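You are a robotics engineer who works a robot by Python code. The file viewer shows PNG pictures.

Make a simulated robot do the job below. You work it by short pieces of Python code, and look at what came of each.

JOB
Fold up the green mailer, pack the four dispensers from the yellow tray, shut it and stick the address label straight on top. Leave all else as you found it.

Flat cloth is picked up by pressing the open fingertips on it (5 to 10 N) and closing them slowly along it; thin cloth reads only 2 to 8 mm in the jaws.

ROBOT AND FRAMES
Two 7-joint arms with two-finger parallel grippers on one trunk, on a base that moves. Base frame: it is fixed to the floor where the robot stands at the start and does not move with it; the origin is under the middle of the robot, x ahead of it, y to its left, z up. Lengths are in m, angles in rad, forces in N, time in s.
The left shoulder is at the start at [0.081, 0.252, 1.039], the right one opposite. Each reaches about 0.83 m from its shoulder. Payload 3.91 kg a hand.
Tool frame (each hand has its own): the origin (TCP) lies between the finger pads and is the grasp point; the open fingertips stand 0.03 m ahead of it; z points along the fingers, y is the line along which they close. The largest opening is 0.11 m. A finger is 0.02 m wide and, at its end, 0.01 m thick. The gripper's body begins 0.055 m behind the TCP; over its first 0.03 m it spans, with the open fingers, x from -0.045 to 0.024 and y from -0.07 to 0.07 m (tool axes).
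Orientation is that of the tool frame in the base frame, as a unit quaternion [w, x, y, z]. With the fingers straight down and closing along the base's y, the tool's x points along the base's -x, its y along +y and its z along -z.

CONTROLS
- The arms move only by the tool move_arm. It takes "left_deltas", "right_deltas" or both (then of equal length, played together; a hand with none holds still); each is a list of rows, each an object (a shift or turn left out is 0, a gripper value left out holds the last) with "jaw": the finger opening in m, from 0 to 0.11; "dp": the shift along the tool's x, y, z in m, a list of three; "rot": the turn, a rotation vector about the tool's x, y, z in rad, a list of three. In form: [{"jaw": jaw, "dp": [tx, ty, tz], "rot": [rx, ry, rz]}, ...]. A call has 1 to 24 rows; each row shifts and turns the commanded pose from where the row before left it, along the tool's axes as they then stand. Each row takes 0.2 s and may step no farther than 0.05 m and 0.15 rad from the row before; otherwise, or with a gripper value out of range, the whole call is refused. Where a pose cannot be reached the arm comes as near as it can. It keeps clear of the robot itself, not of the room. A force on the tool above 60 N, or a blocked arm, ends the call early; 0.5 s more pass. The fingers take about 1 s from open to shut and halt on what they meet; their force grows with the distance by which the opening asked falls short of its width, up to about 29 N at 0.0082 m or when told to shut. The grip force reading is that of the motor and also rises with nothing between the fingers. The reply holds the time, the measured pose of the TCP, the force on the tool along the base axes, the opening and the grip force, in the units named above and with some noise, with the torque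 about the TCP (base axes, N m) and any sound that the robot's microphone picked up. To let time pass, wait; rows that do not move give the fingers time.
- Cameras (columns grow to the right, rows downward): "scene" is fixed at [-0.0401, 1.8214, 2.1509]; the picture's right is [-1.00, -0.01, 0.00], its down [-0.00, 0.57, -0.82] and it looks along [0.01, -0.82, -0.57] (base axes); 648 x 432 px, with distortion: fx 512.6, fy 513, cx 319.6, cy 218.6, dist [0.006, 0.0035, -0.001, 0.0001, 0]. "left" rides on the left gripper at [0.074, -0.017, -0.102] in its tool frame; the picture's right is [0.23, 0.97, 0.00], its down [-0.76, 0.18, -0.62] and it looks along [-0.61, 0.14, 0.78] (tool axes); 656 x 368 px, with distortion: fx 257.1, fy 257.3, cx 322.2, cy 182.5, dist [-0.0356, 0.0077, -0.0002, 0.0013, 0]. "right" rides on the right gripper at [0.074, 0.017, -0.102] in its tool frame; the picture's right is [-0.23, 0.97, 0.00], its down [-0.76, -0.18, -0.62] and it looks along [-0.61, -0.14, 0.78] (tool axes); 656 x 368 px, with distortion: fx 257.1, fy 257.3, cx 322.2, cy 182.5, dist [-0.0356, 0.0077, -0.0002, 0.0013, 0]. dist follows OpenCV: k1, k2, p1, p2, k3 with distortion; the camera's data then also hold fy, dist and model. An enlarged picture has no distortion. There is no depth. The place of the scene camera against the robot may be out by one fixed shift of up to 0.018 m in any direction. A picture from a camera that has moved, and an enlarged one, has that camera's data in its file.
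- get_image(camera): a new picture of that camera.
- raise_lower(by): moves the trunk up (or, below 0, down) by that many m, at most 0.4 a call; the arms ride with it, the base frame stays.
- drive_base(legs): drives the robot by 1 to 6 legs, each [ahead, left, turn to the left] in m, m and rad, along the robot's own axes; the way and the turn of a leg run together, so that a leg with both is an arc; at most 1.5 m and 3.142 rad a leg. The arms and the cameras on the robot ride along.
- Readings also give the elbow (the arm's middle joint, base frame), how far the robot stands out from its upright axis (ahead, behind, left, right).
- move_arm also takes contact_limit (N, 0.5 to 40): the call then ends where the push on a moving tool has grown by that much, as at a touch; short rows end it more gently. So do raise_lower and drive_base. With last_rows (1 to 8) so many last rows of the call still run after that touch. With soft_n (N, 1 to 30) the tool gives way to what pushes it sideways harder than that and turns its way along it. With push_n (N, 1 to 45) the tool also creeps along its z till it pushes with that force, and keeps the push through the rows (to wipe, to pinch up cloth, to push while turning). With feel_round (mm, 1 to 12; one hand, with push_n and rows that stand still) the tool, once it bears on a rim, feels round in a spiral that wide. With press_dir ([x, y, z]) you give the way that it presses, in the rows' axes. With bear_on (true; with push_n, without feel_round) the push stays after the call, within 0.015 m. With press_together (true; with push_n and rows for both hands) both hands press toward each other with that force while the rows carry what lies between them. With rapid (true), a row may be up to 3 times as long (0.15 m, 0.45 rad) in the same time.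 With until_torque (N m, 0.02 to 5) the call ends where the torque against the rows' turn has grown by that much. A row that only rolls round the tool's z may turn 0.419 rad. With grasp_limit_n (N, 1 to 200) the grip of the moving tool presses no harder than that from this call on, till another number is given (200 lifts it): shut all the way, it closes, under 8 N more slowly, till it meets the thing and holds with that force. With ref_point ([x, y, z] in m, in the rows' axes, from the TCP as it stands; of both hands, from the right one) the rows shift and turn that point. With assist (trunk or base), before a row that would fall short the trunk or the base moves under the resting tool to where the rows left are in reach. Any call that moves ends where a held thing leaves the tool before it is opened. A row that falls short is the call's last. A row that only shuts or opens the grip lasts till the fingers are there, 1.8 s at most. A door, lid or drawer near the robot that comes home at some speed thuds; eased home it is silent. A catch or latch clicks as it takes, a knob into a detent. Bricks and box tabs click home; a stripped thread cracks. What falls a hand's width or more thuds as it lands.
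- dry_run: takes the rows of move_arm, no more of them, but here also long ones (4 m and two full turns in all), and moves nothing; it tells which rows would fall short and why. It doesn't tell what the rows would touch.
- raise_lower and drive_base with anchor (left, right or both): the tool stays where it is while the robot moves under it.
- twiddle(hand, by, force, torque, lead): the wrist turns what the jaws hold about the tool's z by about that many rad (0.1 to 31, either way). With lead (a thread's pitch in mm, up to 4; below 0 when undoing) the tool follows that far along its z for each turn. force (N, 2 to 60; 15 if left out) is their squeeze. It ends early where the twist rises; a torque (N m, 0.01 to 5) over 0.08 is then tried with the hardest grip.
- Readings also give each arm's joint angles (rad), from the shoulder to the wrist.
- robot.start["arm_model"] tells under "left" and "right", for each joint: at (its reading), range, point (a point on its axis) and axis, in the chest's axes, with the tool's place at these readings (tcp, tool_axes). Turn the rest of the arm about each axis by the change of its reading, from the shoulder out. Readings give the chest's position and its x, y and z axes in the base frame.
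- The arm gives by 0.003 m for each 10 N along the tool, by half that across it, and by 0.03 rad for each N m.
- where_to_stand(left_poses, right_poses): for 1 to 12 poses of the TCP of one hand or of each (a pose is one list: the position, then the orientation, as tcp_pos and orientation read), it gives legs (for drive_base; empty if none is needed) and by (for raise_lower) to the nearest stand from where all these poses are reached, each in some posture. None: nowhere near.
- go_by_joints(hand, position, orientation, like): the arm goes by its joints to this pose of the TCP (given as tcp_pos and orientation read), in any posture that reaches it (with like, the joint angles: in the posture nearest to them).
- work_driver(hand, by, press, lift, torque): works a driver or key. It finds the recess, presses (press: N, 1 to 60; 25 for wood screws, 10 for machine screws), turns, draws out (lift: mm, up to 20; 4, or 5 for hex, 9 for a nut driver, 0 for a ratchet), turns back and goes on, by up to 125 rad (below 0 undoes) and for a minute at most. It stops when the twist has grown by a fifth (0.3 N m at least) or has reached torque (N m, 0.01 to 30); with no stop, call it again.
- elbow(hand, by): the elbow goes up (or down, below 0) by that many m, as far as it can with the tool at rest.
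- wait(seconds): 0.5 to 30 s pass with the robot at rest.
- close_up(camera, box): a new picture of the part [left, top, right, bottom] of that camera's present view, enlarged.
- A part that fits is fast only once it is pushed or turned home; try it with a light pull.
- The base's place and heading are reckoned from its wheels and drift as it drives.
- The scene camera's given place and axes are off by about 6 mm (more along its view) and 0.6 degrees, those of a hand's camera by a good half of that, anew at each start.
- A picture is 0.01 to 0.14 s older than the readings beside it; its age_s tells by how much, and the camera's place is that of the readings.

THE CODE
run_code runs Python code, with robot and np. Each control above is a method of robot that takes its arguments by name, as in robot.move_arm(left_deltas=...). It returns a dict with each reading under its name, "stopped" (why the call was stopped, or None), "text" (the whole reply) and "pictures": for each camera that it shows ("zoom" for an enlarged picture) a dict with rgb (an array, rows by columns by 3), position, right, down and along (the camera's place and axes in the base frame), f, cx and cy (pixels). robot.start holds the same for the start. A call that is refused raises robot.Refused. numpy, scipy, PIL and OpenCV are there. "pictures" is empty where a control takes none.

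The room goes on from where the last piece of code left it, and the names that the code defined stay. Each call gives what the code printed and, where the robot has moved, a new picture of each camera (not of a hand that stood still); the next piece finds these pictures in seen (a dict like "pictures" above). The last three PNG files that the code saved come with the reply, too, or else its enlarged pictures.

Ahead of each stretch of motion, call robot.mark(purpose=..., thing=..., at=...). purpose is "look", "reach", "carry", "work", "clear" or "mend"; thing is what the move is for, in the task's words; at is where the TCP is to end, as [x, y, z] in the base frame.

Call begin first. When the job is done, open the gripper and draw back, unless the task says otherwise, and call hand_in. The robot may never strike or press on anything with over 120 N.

Request:
begin()

```text
The code runs in /workdir/runs/start0.
time_s: 0.0
left_tcp_pos: [0.4276, 0.167, 1.1544]
left_orientation: [0.0, -0.001, 1.0, -0.002]
left_wrist_force: [0.6, 0.0, 0.3]
left_ft_torque: [0.02, 0.02, -0.03]
left_finger_gap: 0.1102
left_gripper_force: 0.0
left_joint angles: [2.721, 0.606, -1.353, 1.686, 2.147, -2.011, 1.267]
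left_elbow: [0.3218, 0.4155, 1.1992]
right_tcp_pos: [0.4055, -0.15, 1.0908]
right_orientation: [0.0, 0.0, 1.0, -0.001]
right_wrist_force: [0.7, 0.5, 0.4]
right_ft_torque: [0.0, 0.02, -0.02]
right_finger_gap: 0.1104
right_gripper_force: 0.1
right_joint angles: [2.464, 0.606, -1.155, 1.918, -1.091, 2.011, -1.665]
right_elbow: [0.3517, -0.4183, 1.1366]
trunk travel left (down, up): [-0.3, 0.214]
robot x, y, heading: [-0.0009, -0.004, 0.002]
stands out: [0.474, 0.316, 0.49, 0.492]
chest position: [0.0627, -0.0001, 1.0487]
chest axes: [[0.8328, 0.0, -0.5536], [0.0, 1.0, 0.0], [0.5536, 0.0, 0.8328]]
at 0 s; pictures: scene, right, left
```

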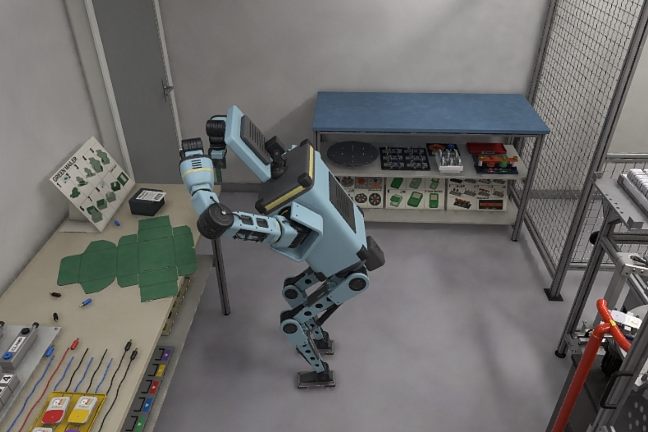

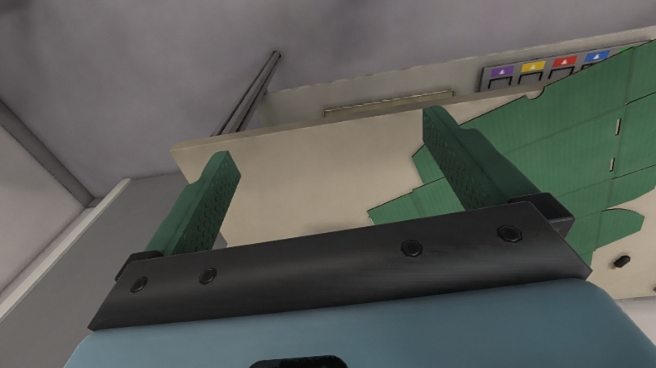

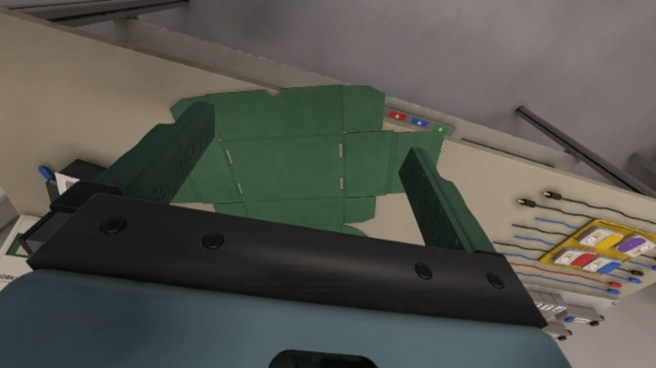

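```python
print(robot.start.keys())
for k,v in robot.start['pictures'].items():
    print(k,{a:(b if a!='rgb' else b.shape) for a,b in v.items()})
print(robot.start['arm_model'])
r1=robot.close_up(camera='scene',box=[40,130,160,240])
r2=robot.close_up(camera='scene',box=[40,190,220,320])
r3=robot.close_up(camera='scene',box=[0,320,168,432])
print(r1['text'])
print({a:(b if a!='rgb' else b.shape) for a,b in r1['pictures']['zoom'].items()})
```

```text
dict_keys(['stopped', 'text', 'time_s', 'left_tcp_pos', 'left_orientation', 'left_wrist_force', 'left_ft_torque', 'left_finger_gap', 'left_gripper_force', 'left_joint angles', 'left_elbow', 'right_tcp_pos', 'right_orientation', 'right_wrist_force', 'right_ft_torque', 'right_finger_gap', 'right_gripper_force', 'right_joint angles', 'right_elbow', 'trunk travel left (down, up)', 'robot x, y, heading', 'stands out', 'chest position', 'chest axes', 'pictures', 'arm_model'])
scene {'position': array([-0.0401,  1.8214,  2.1509]), 'right': array([-1.    , -0.0069,  0.    ]), 'down': array([-0.0039,  0.5657, -0.8246]), 'along': array([ 0.0057, -0.8246, -0.5657]), 'f': 512.6, 'cx': 319.6, 'cy': 218.6, 'fy': 513.0, 'dist': array([ 0.006 ,  0.0035, -0.001 ,  0.0001,  0.    ]), 'model': 'radial', 'age_s': 0.13, 'rgb': (432, 648, 3)}
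right {'position': array([ 0.332 , -0.1352,  1.1925]), 'right': array([2.288e-01, 9.735e-01, 3.000e-04]), 'down': array([ 0.7611, -0.179 ,  0.6235]), 'along': array([ 0.607 , -0.1424, -0.7818]), 'f': 257.1, 'cx': 322.2, 'cy': 182.5, 'fy': 257.3, 'dist': array([-0.0356,  0.0077, -0.0002,  0.0013,  0.    ]), 'model': 'radial', 'age_s': 0.109, 'rgb': (368, 656, 3)}
left {'position': array([0.3557, 0.1487, 1.2565]), 'right': array([-2.284e-01,  9.736e-01, -3.000e-04]), 'down': array([0.761 , 0.1787, 0.6236]), 'along': array([ 0.6071,  0.1422, -0.7817]), 'f': 257.1, 'cx': 322.2, 'cy': 182.5, 'fy': 257.3, 'dist': array([-0.0356,  0.0077, -0.0002,  0.0013,  0.    ]), 'model': 'radial', 'age_s': 0.11, 'rgb': (368, 656, 3)}
{'left': {'at': [2.72114, 0.60563, -1.35211, 1.68546, 2.14606, -2.0101, 1.26798], 'range': [[-1.15192, 2.96706], [-0.40143, 2.56563], [-2.56563, 2.56563], [0.03491, 2.51327], [-2.86234, 2.86234], [-2.00713, 2.00713], [-3.00197, 3.00197]], 'point': [[0.02, 0.182, 0.0], [0.02, 0.252, 0.0], [0.0535, 0.3088, 0.0749], [0.1325, 0.4174, 0.2676], [0.1417, 0.3468, 0.3418], [0.1396, 0.1667, 0.4475], [0.1701, 0.1666, 0.4017]], 'axis': [[0.0, -1.0, 0.0], [-0.9129, 0.0, 0.4082], [-0.3356, -0.5693, -0.7505], [0.9416, -0.1783, -0.2857], [0.0097, 0.8624, -0.5061], [-0.7947, -0.3005, -0.5274], [-0.5534, 0.0019, 0.8329]], 'slides': [False, False, False, False, False, False, False], 'tcp': [0.2448, 0.1663, 0.2893], 'tool_axes': [[-0.8329, -0.0023, -0.5534], [-0.0009, 1.0, -0.0029], [0.5534, -0.0019, -0.8329]]}, 'right': {'at': [2.46423, 0.60563, -1.15576, 1.91794, -1.09135, 2.00992, -1.66574], 'range': [[-1.15192, 2.96706], [-0.40143, 2.56563], [-2.56563, 2.56563], [0.03491, 2.51327], [-2.86234, 2.86234], [-2.00713, 2.00713], [-3.00197, 3.00197]], 'point': [[0.02, -0.182, 0.0],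 [0.02, -0.252, 0.0], [0.0714, -0.3088, 0.064], [0.1918, -0.4189, 0.233], [0.1904, -0.3387, 0.2972], [0.1562, -0.1504, 0.3811], [0.1867, -0.1504, 0.3353]], 'axis': [[0.0, -1.0, 0.0], [0.7792, 0.0, -0.6267], [0.5153, -0.5693, 0.6406], [-0.8569, -0.3315, 0.3946], [-0.1638, 0.9011, 0.4014], [-0.8288, 0.0949, -0.5514], [0.5538, -0.0003, -0.8326]], 'slides': [False, False, False, False, False, False, False], 'tcp': [0.2614, -0.1505, 0.2229], 'tool_axes': [[-0.8326, 0.0002, -0.5538], [0.0003, 1.0, -0.0001], [0.5538, -0.0003, -0.8326]]}}
3.97 times; it has an f, cx and cy of its own
{'position': array([-0.0401,  1.8214,  2.1509]), 'right': array([-1.    , -0.0069,  0.    ]), 'down': array([-0.0039,  0.5657, -0.8246]), 'along': array([ 0.0057, -0.8246, -0.5657]), 'f': 2036.8, 'cx': 1195.2, 'cy': 350.8, 'age_s': 0.13, 'rgb': (436, 648, 3)}
at 0 s; pictures: 002_zoom.png, 003_zoom.png, 004_zoom.png
```

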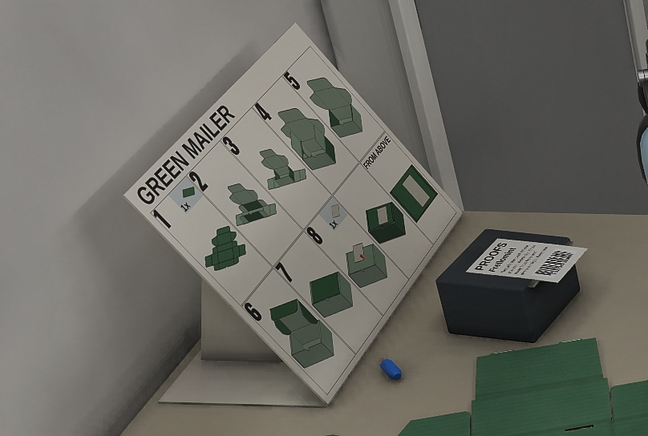

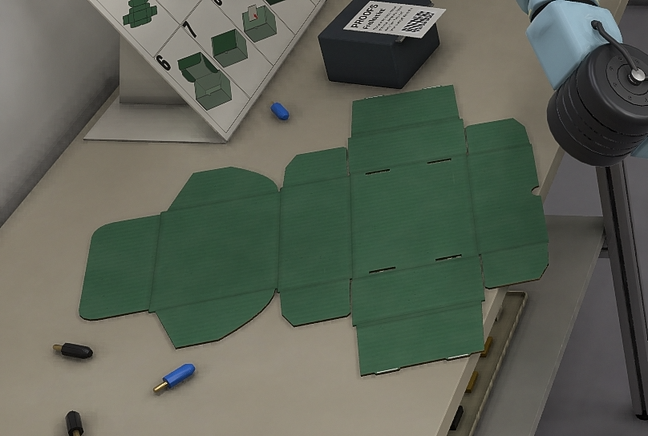

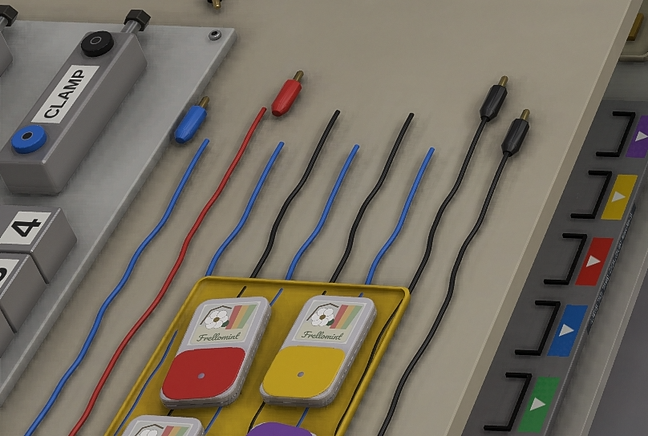

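```python
from PIL import Image
import cv2
def zoom(cam,box,name=None,scale=1):
    r=robot.close_up(camera=cam,box=box)
    p=r['pictures']['zoom']
    if name:
        im=Image.fromarray(p['rgb'])
        if scale!=1: im=im.resize((int(im.width*scale),int(im.height*scale)),Image.LANCZOS)
        im.save(name)
    return p
a=zoom('scene',[45,135,140,235],'a.png',2)
b=zoom('scene',[115,175,185,225],'b.png',2)
c=zoom('scene',[55,145,120,195],'c.png',2)
```

```text
at 0 s; pictures: a.png, b.png, c.png
```

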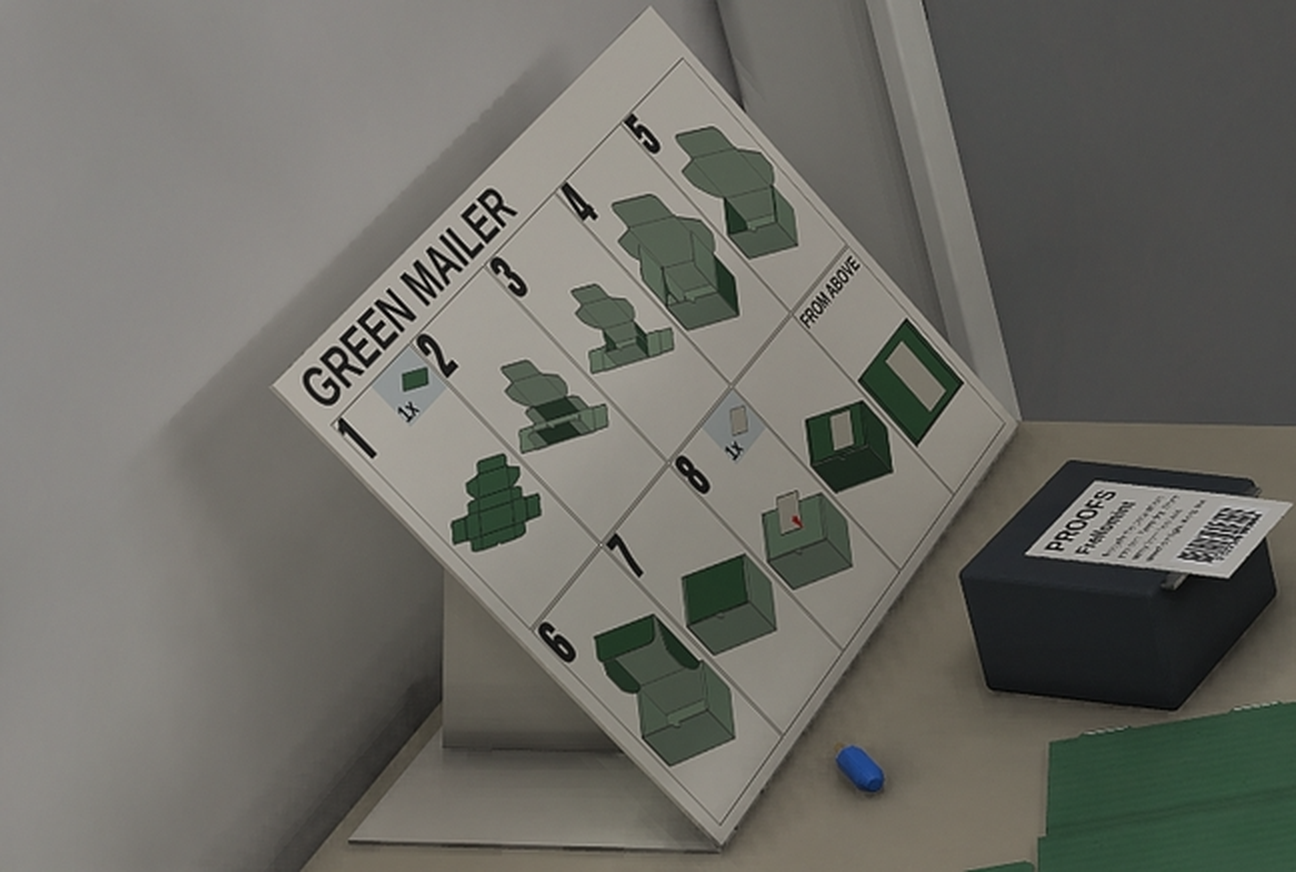

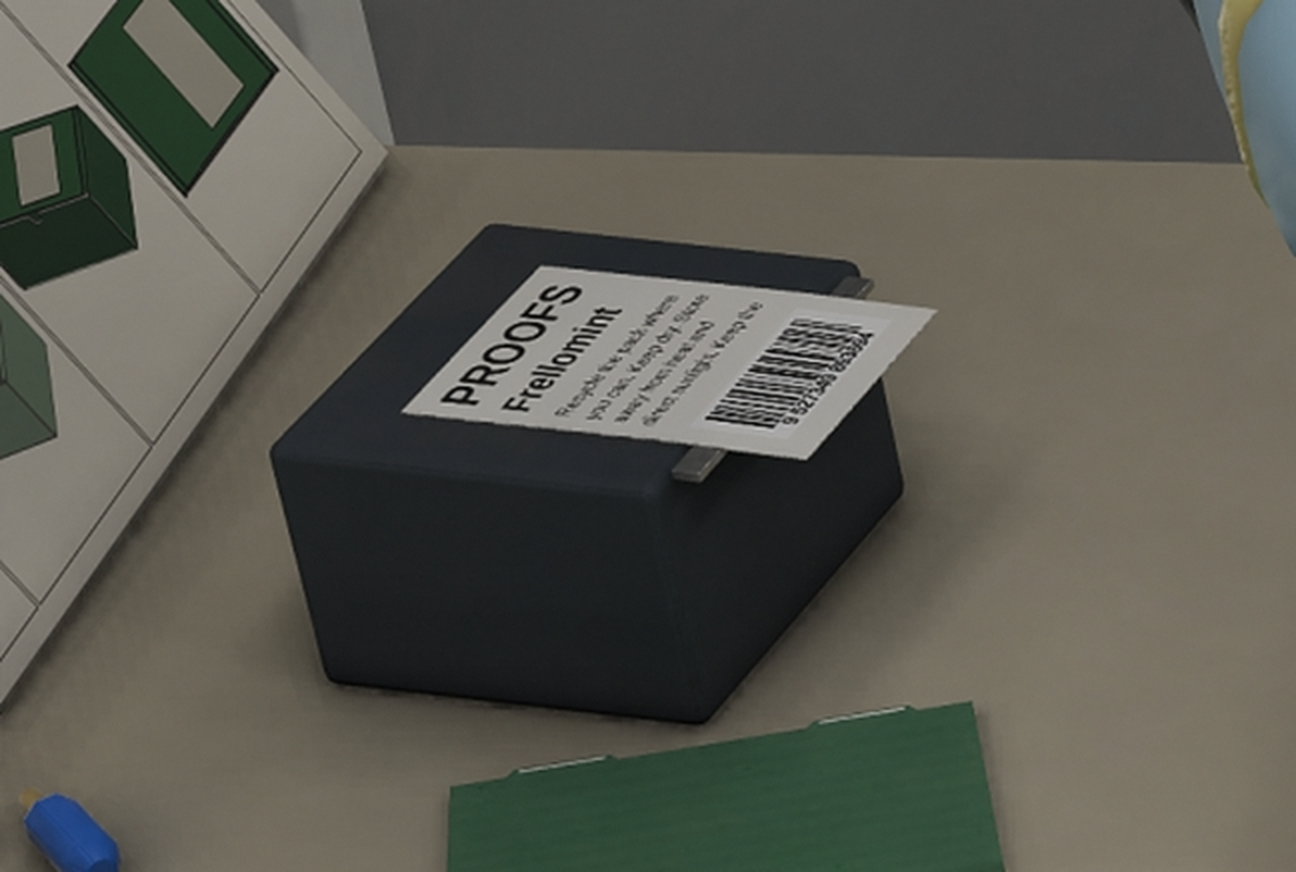

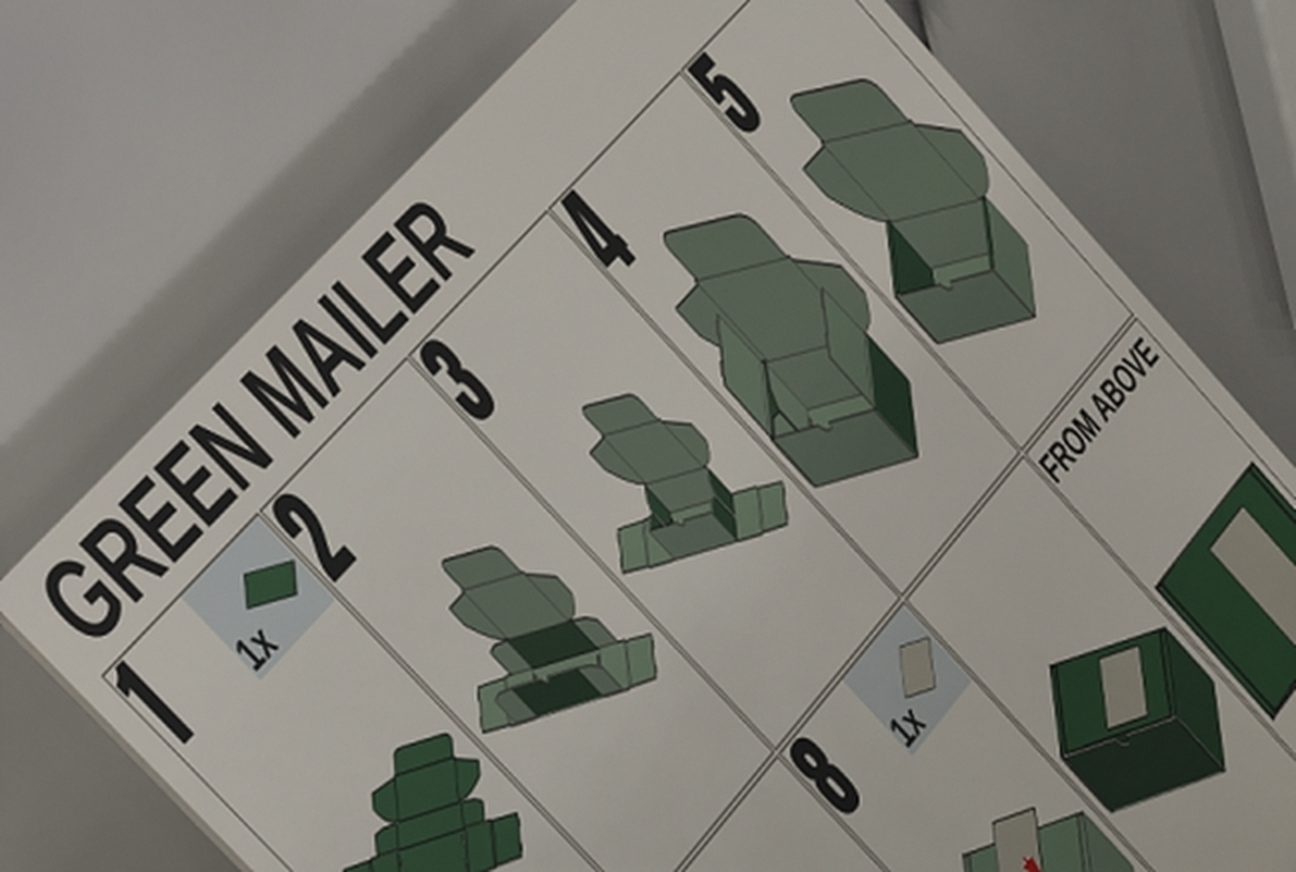

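```python
def ray(p,u,v):
    x=(u-p['cx'])/p['f']; y=(v-p['cy'])/p.get('fy',p['f'])
    if 'dist' in p and p['dist'] is not None:
        K=np.array([[p['f'],0,p['cx']],[0,p['fy'],p['cy']],[0,0,1]])
        q=cv2.undistortPoints(np.array([[[u,v]]],float),K,np.array(p['dist'],float))[0,0]
        x,y=q
    d=x*np.array(p['right'])+y*np.array(p['down'])+np.array(p['along'])
    return d/np.linalg.norm(d)
def proj(p,P):
    P=np.atleast_2d(np.array(P,float))-p['position']
    z=P@p['along']; x=P@p['right']/z; y=P@p['down']/z
    if 'dist' in p and p['dist'] is not None:
        k1,k2,p1,p2,k3=p['dist']; r2=x*x+y*y
        s=1+k1*r2+k2*r2*r2+k3*r2**3
        x,y=x*s+2*p1*x*y+p2*(r2+2*x*x), y*s+p1*(r2+2*y*y)+2*p2*x*y
    return np.stack([x*p['f']+p['cx'],y*p.get('fy',p['f'])+p['cy']],-1)
def onz(p,u,v,z):
    d=ray(p,u,v); t=(z-p['position'][2])/d[2]; return p['position']+t*d
def tri(obs):
    A=np.zeros((3,3));b=np.zeros(3)
    for p,u,v in obs:
        d=ray(p,u,v);M=np.eye(3)-np.outer(d,d);A+=M;b+=M@p['position']
    X=np.linalg.solve(A,b)
    res=[np.linalg.norm(np.cross(X-p['position'],ray(p,u,v))) for p,u,v in obs]
    return X,res
cs=np.array([[272,386],[651,6],[1019,424],[722,848]])/2
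def conv(p,q,uv):
    return np.array([proj(q,p['position']+ray(p,*x))[0] for x in uv])
W,H=1500,1060
out=np.zeros((H,W,3));wt=np.zeros((H,W,1))
for box in ([45,135,120,185],[70,135,145,185],[45,165,120,215],[70,165,145,215],[60,190,135,240]):
    q=zoom('scene',box)
    M=cv2.getPerspectiveTransform(conv(a,q,cs).astype('f'),np.array([[0,0],[W,0],[W,H],[0,H]],'f'))
    out+=cv2.warpPerspective(q['rgb'].astype('f'),M,(W,H),flags=cv2.INTER_CUBIC)
    wt+=cv2.warpPerspective(np.ones(q['rgb'].shape[:2],'f'),M,(W,H),flags=cv2.INTER_CUBIC)[...,None]
Image.fromarray(np.clip(out/np.maximum(wt,1e-3)*1.5,0,255).astype('uint8')).save('card.png')
L0=robot.start['pictures']['left'];R0=robot.start['pictures']['right'];S0=robot.start['pictures']['scene']
zl=zoom('left',[160,60,460,250],'zl.png',2)
zs=zoom('scene',[50,205,205,310],'zs.png',2)
```

```text
at 0 s; pictures: card.png, zl.png, zs.png
```

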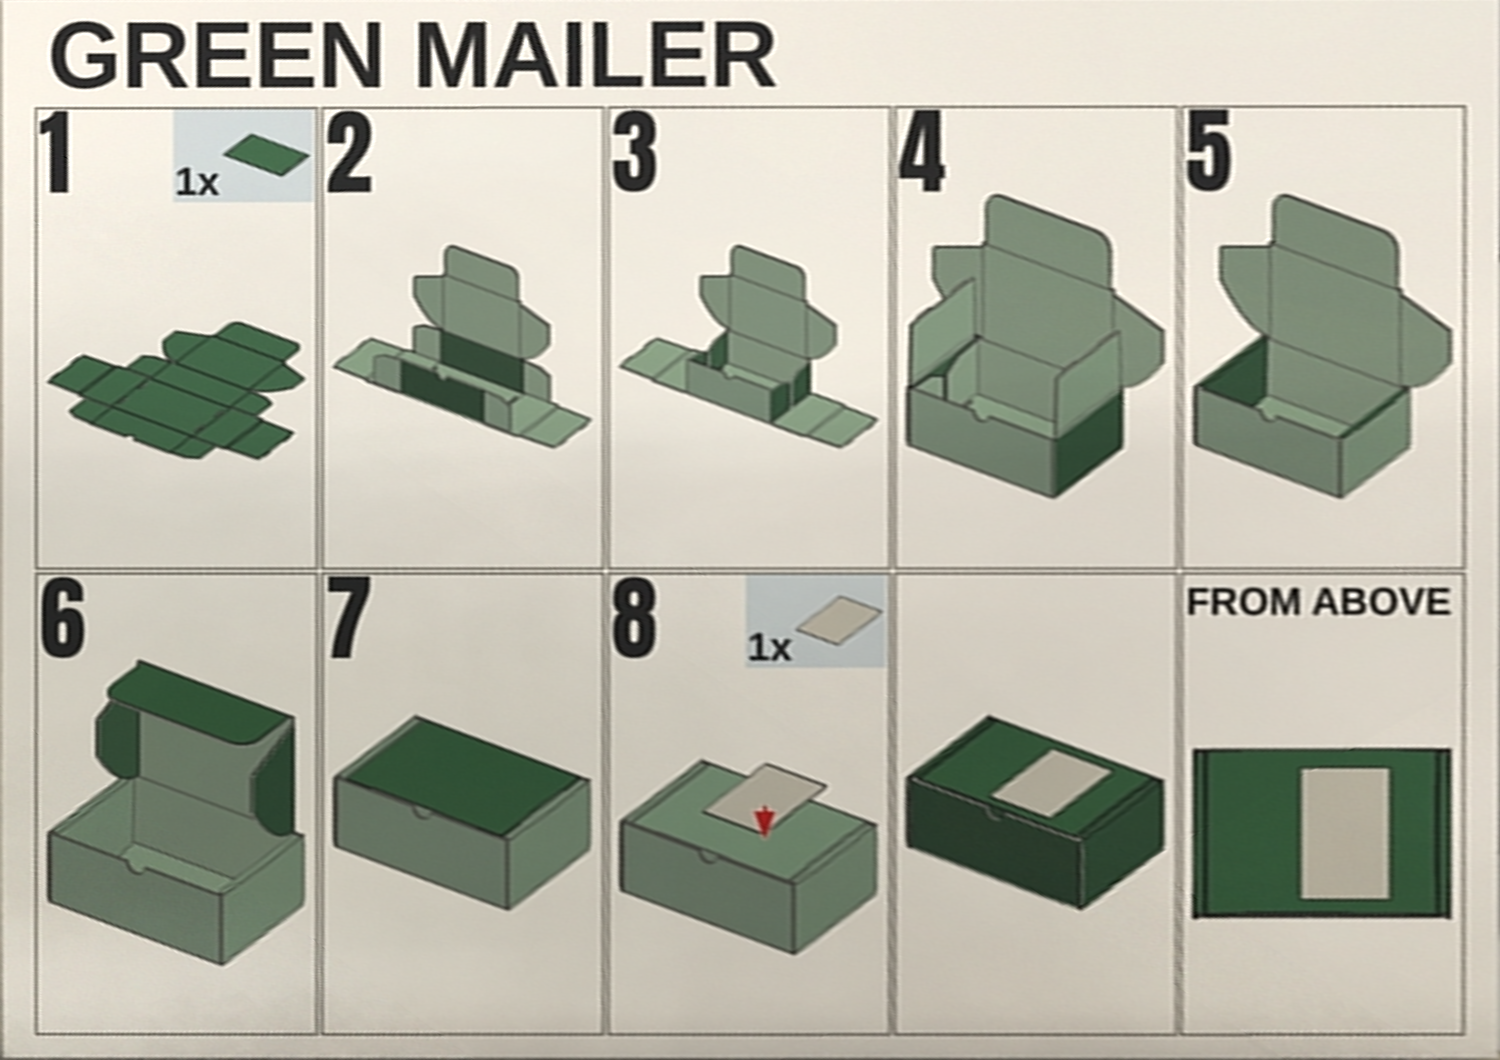

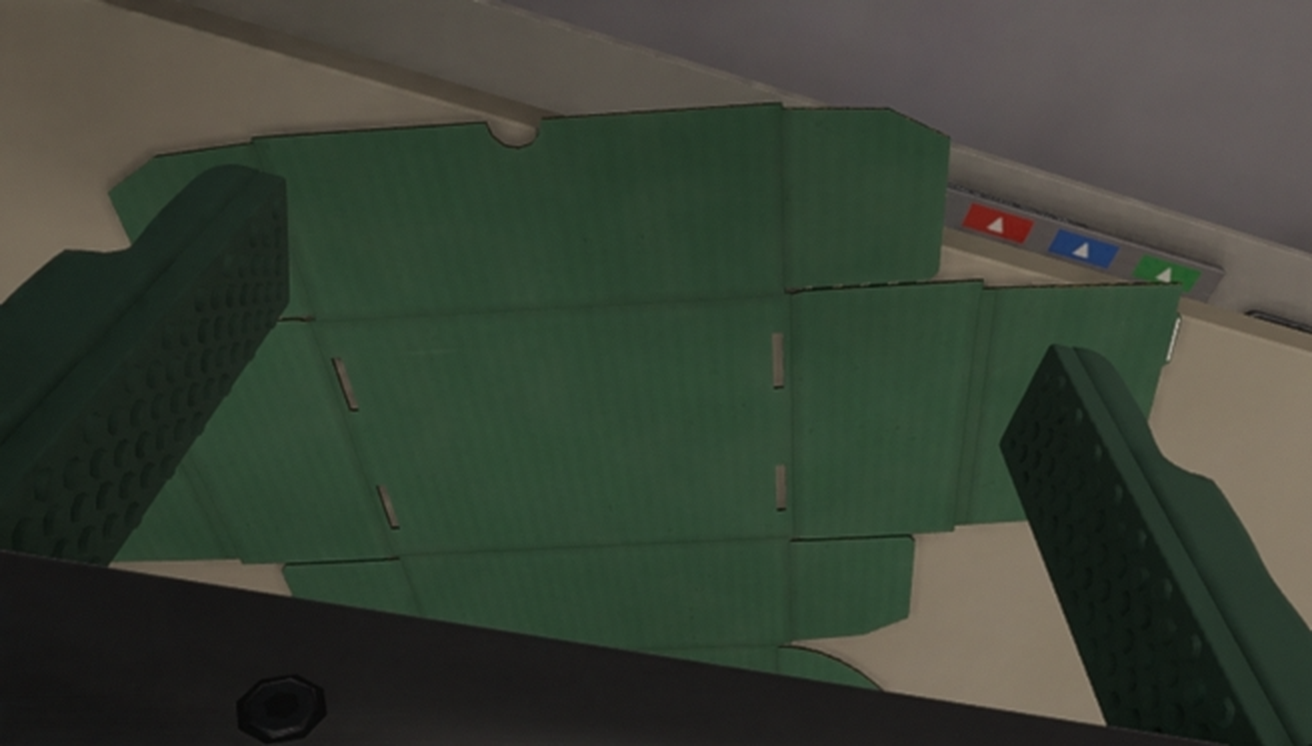

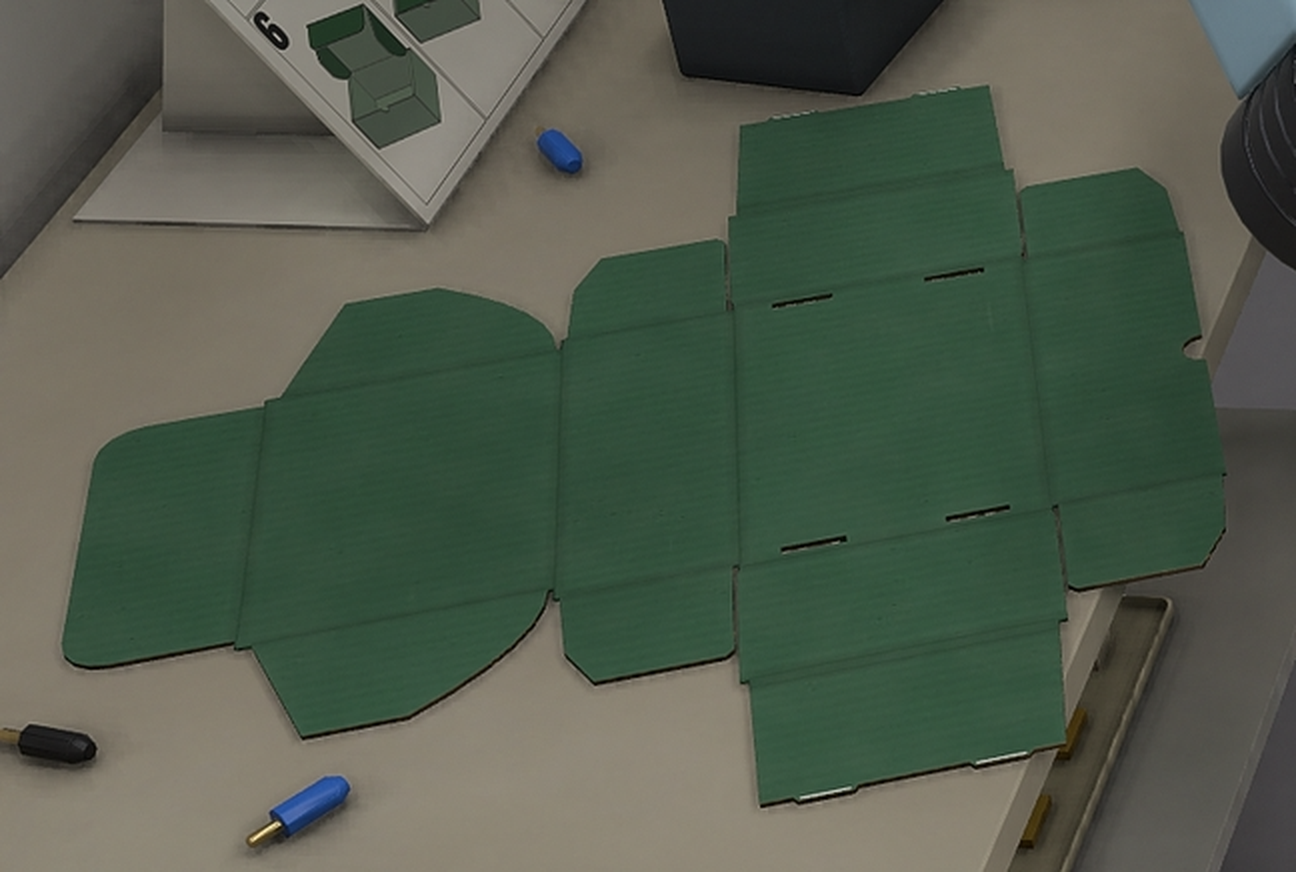

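```python
def up(p,s):
    q=dict(p);q['f']=p['f']*s;q['cx']=(p['cx']+.5)*s-.5;q['cy']=(p['cy']+.5)*s-.5
    if 'fy' in p:q['fy']=p['fy']*s
    return q
np.set_printoptions(precision=4,suppress=True,linewidth=150)
zl2=up(zl,2);zs2=up(zs,2)
for n,l,s in [('slot+f',(778,360),(978,513)),('slot+b',(781,487),(814,544)),('slot-f',(344,384),(954,274)),('slot-b',(388,507),(802,300)),('fw+',(781,104),(1226,474)),('fw-',(252,138),(1183,232)),('inner+f',(1178,284),(1066,744)),('earb+',(913,537),(733,654))]:
    print(n,tri([(zl2,*l),(zs2,*s)]))
zr=zoom('right',[356,20,656,290],'zr.png',2)
zt=zoom('left',[490,170,656,350],'zt.png',2)
zt2=zoom('scene',[20,380,120,432],'zt2.png',2)
```

```text
slot+f (array([0.5885, 0.2416, 0.8356]), [np.float64(0.009337292693397576), np.float64(0.009337292693397656)])
slot+b (array([0.6614, 0.2646, 0.8377]), [np.float64(0.010941218715359044), np.float64(0.010941218715359191)])
slot-f (array([0.6553, 0.0342, 0.8273]), [np.float64(0.011059561056091169), np.float64(0.011059561056091207)])
slot-b (array([0.7264, 0.0611, 0.8327]), [np.float64(0.012476740450510088), np.float64(0.012476740450510018)])
fw+ (array([0.4741, 0.2094, 0.8305]), [np.float64(0.006428938752471619), np.float64(0.006428938752471722)])
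fw- (array([ 0.5447, -0.0117,  0.8168]), [np.float64(0.00743307249875517), np.float64(0.007433072498755335)])
inner+f (array([0.5059, 0.4089, 0.8392]), [np.float64(0.008520982086067311), np.float64(0.008520982086067492)])
earb+ (array([0.6762, 0.3449, 0.84  ]), [np.float64(0.0117054914309607), np.float64(0.0117054914309604)])
at 0 s; pictures: zr.png, zt.png, zt2.png
```

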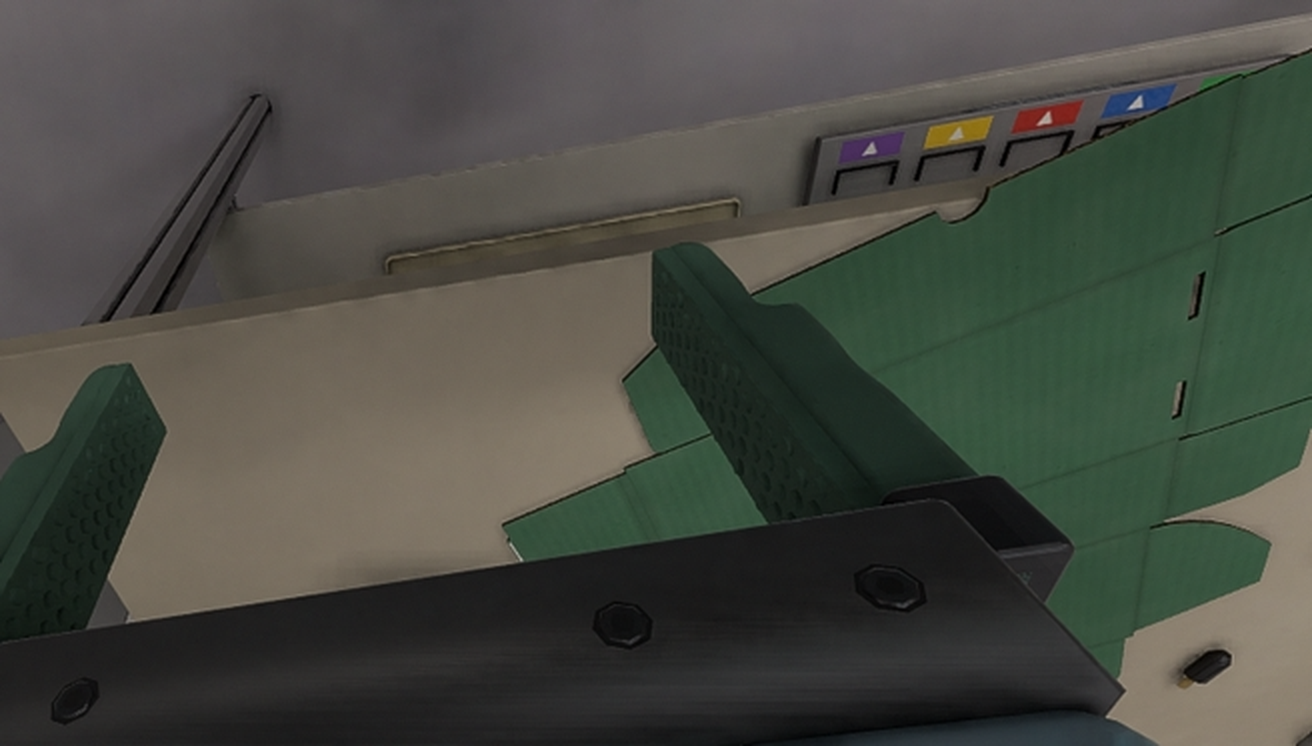

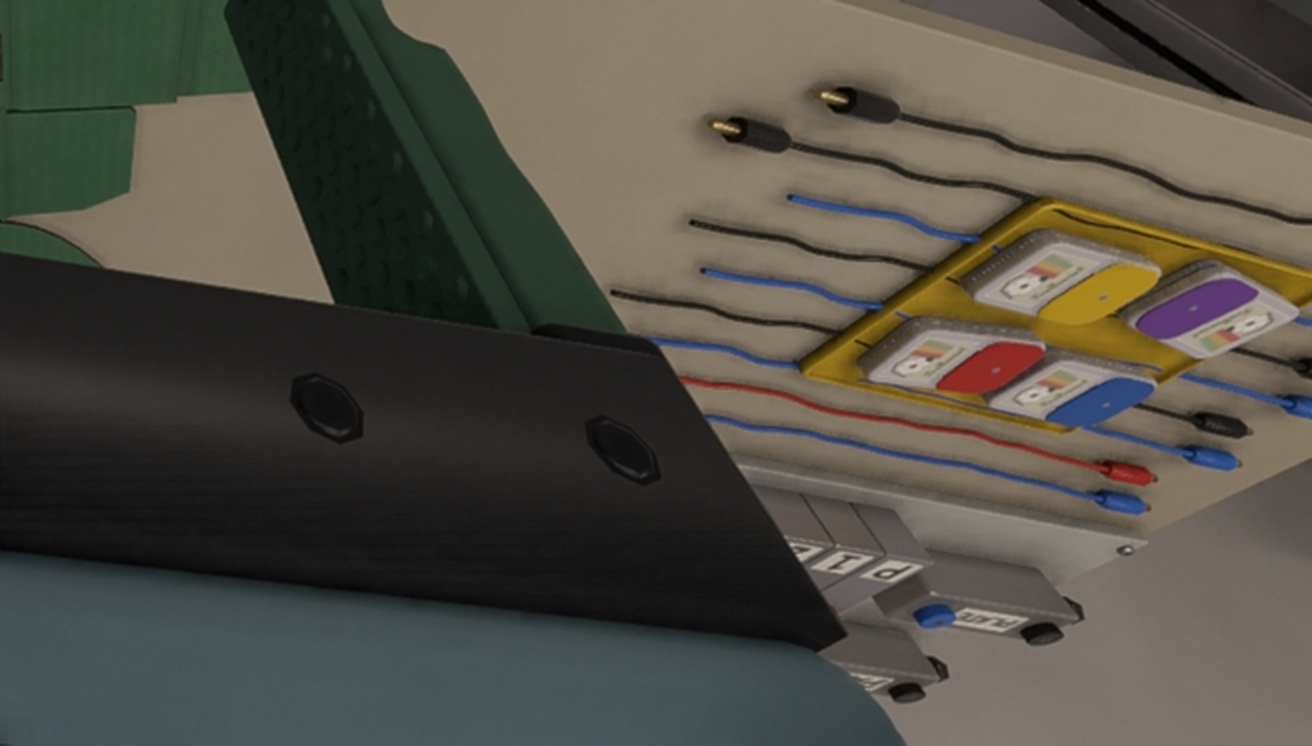

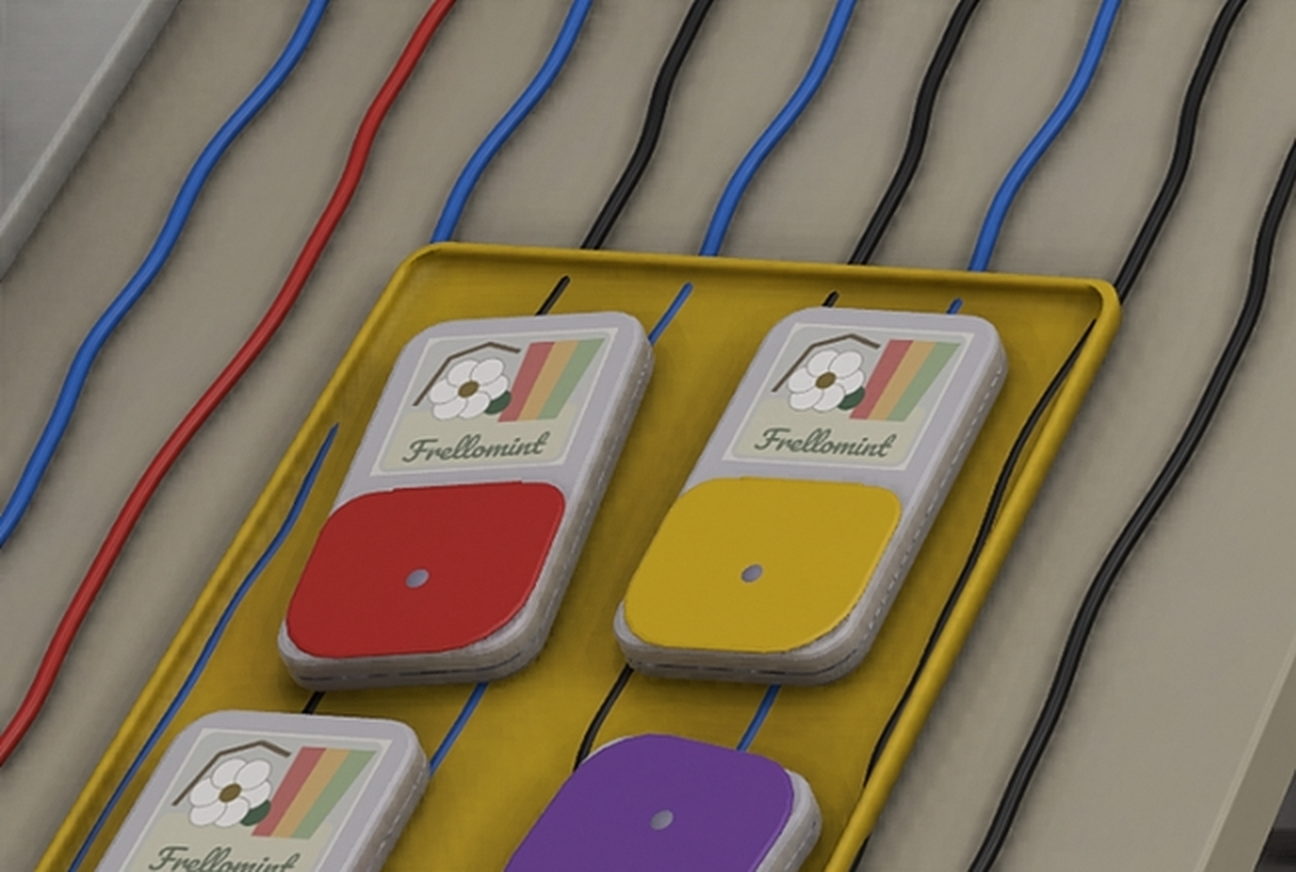

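```python
from scipy.optimize import least_squares
from scipy.spatial.transform import Rotation as Rot
zr2=up(zr,2); zt_2=up(zt,2); zt22=up(zt2,2)
def adj(p,c):
    q=dict(p);R=Rot.from_rotvec(c[3:]).as_matrix()
    q['position']=p['position']+c[:3]
    for k in('right','down','along'):q[k]=R@p[k]
    return q
pts={'slot+f':dict(l=(778,360),s=(978,513),r=(1198,295)),'slot+b':dict(l=(781,487),s=(814,544),r=(1179,400)),
'slot-f':dict(l=(344,384),s=(954,274)),'slot-b':dict(l=(388,507),s=(802,300)),
'fw+':dict(l=(781,104),s=(1226,474),r=(1243,75)),'fw-':dict(l=(252,138),s=(1183,232)),
'inner+f':dict(l=(1178,284),s=(1066,743)),'notch-':dict(l=(487,123),s=(1201,336),r=(935,212)),'notch+':dict(l=(541,119),s=(1206,360),r=(990,189)),
'earch':dict(l=(108,192),s=(1138,168),r=(623,380)),'inner-f':dict(s=(989,86),r=(503,525)),
'lf1':dict(s=(409,715),r=(1270,542)),'lf2':dict(s=(303,735),r=(1259,580)),'earb':dict(s=(596,681),r=(1298,466),l=(909,617))}
pts3={'red':dict(l2=(997,370),s2=(417,578)),'yel':dict(l2=(1104,298),s2=(752,573)),'pur':dict(l2=(1193,309),s2=(661,819)),'redfl':dict(l2=(913,368),s2=(470,389)),'yelfl':dict(l2=(1026,288),s2=(825,380)),'blufl':dict(l2=(1034,392),s2=(230,792))}
cams={'l':(zl2,1),'s':(zs2,0),'r':(zr2,2),'l2':(zt_2,1),'s2':(zt22,0)}
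names=list(pts)+list(pts3);allp={**pts,**pts3}
def res(x):
    c=x[:18].reshape(3,6);z=x[18];z2=x[19];P=x[20:].reshape(-1,2);r=[]
    for i,n in enumerate(names):
        for k,uv in allp[n].items():
            p,j=cams[k]
            r+=list((proj(adj(p,c[j]),[*P[i],z if n in pts else z2])[0]-uv)/1.2)
    r+=list(c[0,:3]/0.010)+list(c[0,3:]/0.008)
    for j in(1,2): r+=list(c[j,:3]/0.0025)+list(c[j,3:]/0.005)
    return np.array(r)
x0=np.r_[np.zeros(18),0.83,0.85,np.concatenate([onz(cams['s' if n in pts else 's2'][0],*allp[n]['s' if n in pts else 's2'],0.83)[:2] for n in names])]
so=least_squares(res,x0)
C=so.x[:18].reshape(3,6);print(C,so.x[18:20],np.sqrt(np.mean(so.fun**2)))
print(np.sqrt(np.diag(np.linalg.inv(so.jac.T@so.jac)))[:22])
for n,p in zip(names,so.x[20:].reshape(-1,2)):print(n,p)
ZB=so.x[18]
def ortho(ps,x0,x1,y0,y1,z,res=0.001,name=None,O=np.zeros(2),th=0,grid=0.05):
    # up = +x, left = +y
    xs=np.arange(x1,x0,-res);ys=np.arange(y1,y0,-res)
    X,Y=np.meshgrid(xs,ys,indexing='ij')
    c,s=np.cos(th),np.sin(th)
    P=np.stack([O[0]+c*X-s*Y,O[1]+s*X+c*Y,np.full_like(X,z)],-1).reshape(-1,3)
    out=np.zeros((*X.shape,3),'uint8')
    for p in ps:
        uv=proj(p,P).reshape(*X.shape,2).astype('f')
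        im=cv2.remap(p['rgb'],uv[...,0],uv[...,1],cv2.INTER_CUBIC)
        m=(uv[...,0]>1)&(uv[...,1]>1)&(uv[...,0]<p['rgb'].shape[1]-2)&(uv[...,1]<p['rgb'].shape[0]-2)&(((P-p['position'])@p['along']).reshape(X.shape)>0)
        out[m]=im[m]
    out=np.clip(out*1.4,0,255).astype('uint8')
    if grid:
        ov=out.copy()
        for g in np.arange(np.ceil(x0/grid)*grid,x1,grid):
            v=int(round((x1-g)/res));cv2.line(ov,(0,v),(out.shape[1],v),(255,255,0),1);cv2.putText(out,'%.3f'%g,(2,v-2),0,0.45,(255,0,0),1);cv2.putText(ov,'%.3f'%g,(2,v-2),0,0.45,(255,0,0),1)
        for g in np.arange(np.ceil(y0/grid)*grid,y1,grid):
            u=int(round((y1-g)/res));cv2.line(ov,(u,0),(u,out.shape[0]),(255,255,0),1);cv2.putText(out,'%.2f'%g,(u+2,12),0,0.45,(255,0,0),1);cv2.putText(ov,'%.2f'%g,(u+2,12),0,0.45,(255,0,0),1)
        out=cv2.addWeighted(out,0.75,ov,0.25,0)
    if name:Image.fromarray(out).save(name)
    return out
tiles=[adj(S0,C[0])]+[adj(zoom('scene',[x,y,x+108,y+72]),C[0]) for x in(0,60,120) for y in (170,230,290,360)]
ortho(tiles,0.4,1.25,-0.5,1.15,ZB,0.001,'top.png',grid=0.1);
```

```text
[[ 0.0095 -0.0062  0.0119 -0.0065 -0.0044 -0.0048]
 [-0.0004  0.001  -0.0005 -0.0034 -0.0039  0.0046]
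 [-0.0002 -0.0006 -0.0003 -0.004  -0.0027  0.0008]] [0.8647 0.8805] 0.7748523047740195
[0.0063 0.0085 0.0068 0.0019 0.0022 0.0029 0.0019 0.0019 0.0019 0.0022 0.0031 0.0029 0.0019 0.0021 0.0019 0.0025 0.0027 0.0031 0.0027 0.003  0.0024
 0.0022]
slot+f [0.5832 0.2365]
slot+b [0.6557 0.2587]
slot-f [0.6442 0.0417]
slot-b [0.7164 0.0644]
fw+ [0.4715 0.2054]
fw- [0.5336 0.005 ]
inner+f [0.505  0.3953]
notch- [0.5059 0.0946]
notch+ [0.4993 0.1156]
earch [ 0.5701 -0.0535]
inner-f [ 0.6695 -0.1334]
lf1 [0.8054 0.3769]
lf2 [0.8482 0.3903]
earb [0.7287 0.3547]
red [0.737  0.9233]
yel [0.6642 0.922 ]
pur [0.6602 0.9812]
redfl [0.7467 0.8744]
yelfl [0.6674 0.8723]
blufl [0.7547 0.9744]
at 0 s; pictures: top.png
```

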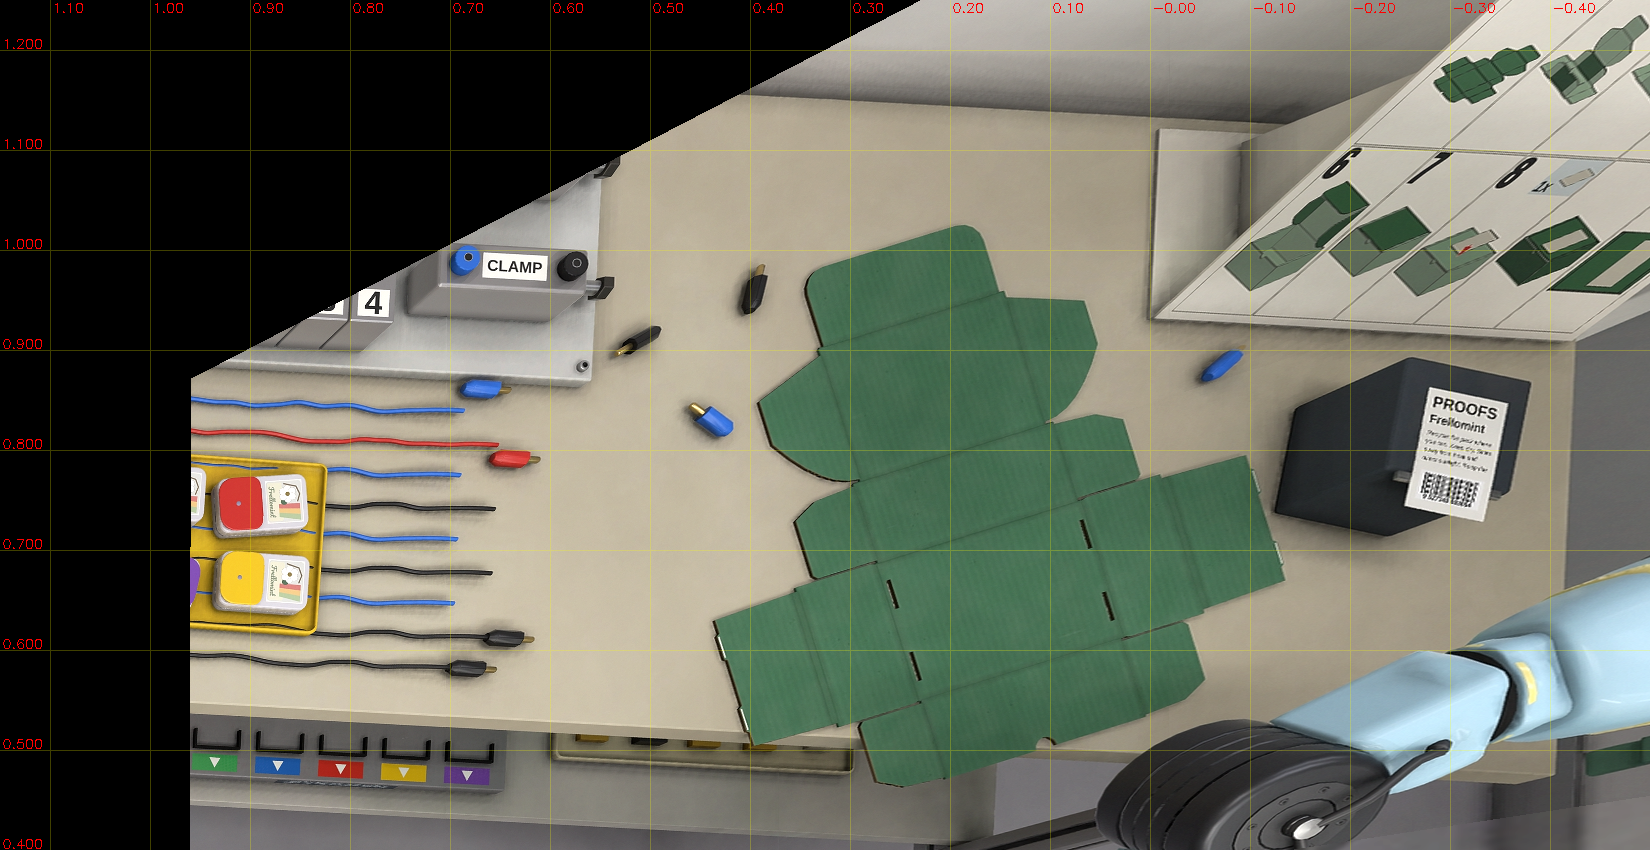

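```python
PP=dict(zip(names,so.x[20:].reshape(-1,2)))
O0=np.mean([PP[k] for k in('slot+f','slot+b','slot-f','slot-b')],0)
d=(PP['slot+f']+PP['slot+b']-PP['slot-f']-PP['slot-b']);TH0=np.arctan2(-d[0],d[1]);print(O0,np.degrees(TH0))
tiles2=[adj(zoom('scene',[x,y,x+90,y+60]),C[0]) for x in(50,85,120) for y in (205,230,250)]
ortho(tiles2,-0.17,0.40,-0.31,0.31,ZB,0.0005,'blank.png',O=O0,th=TH0,grid=0.05);
z1=zoom('scene',[135,280,185,308],'z1.png',2)
z2=zoom('left',[400,110,470,170],'z2.png',2)
```

```text
[0.6499 0.1503] 17.368792888755138
at 0 s; pictures: blank.png, z1.png, z2.png
```

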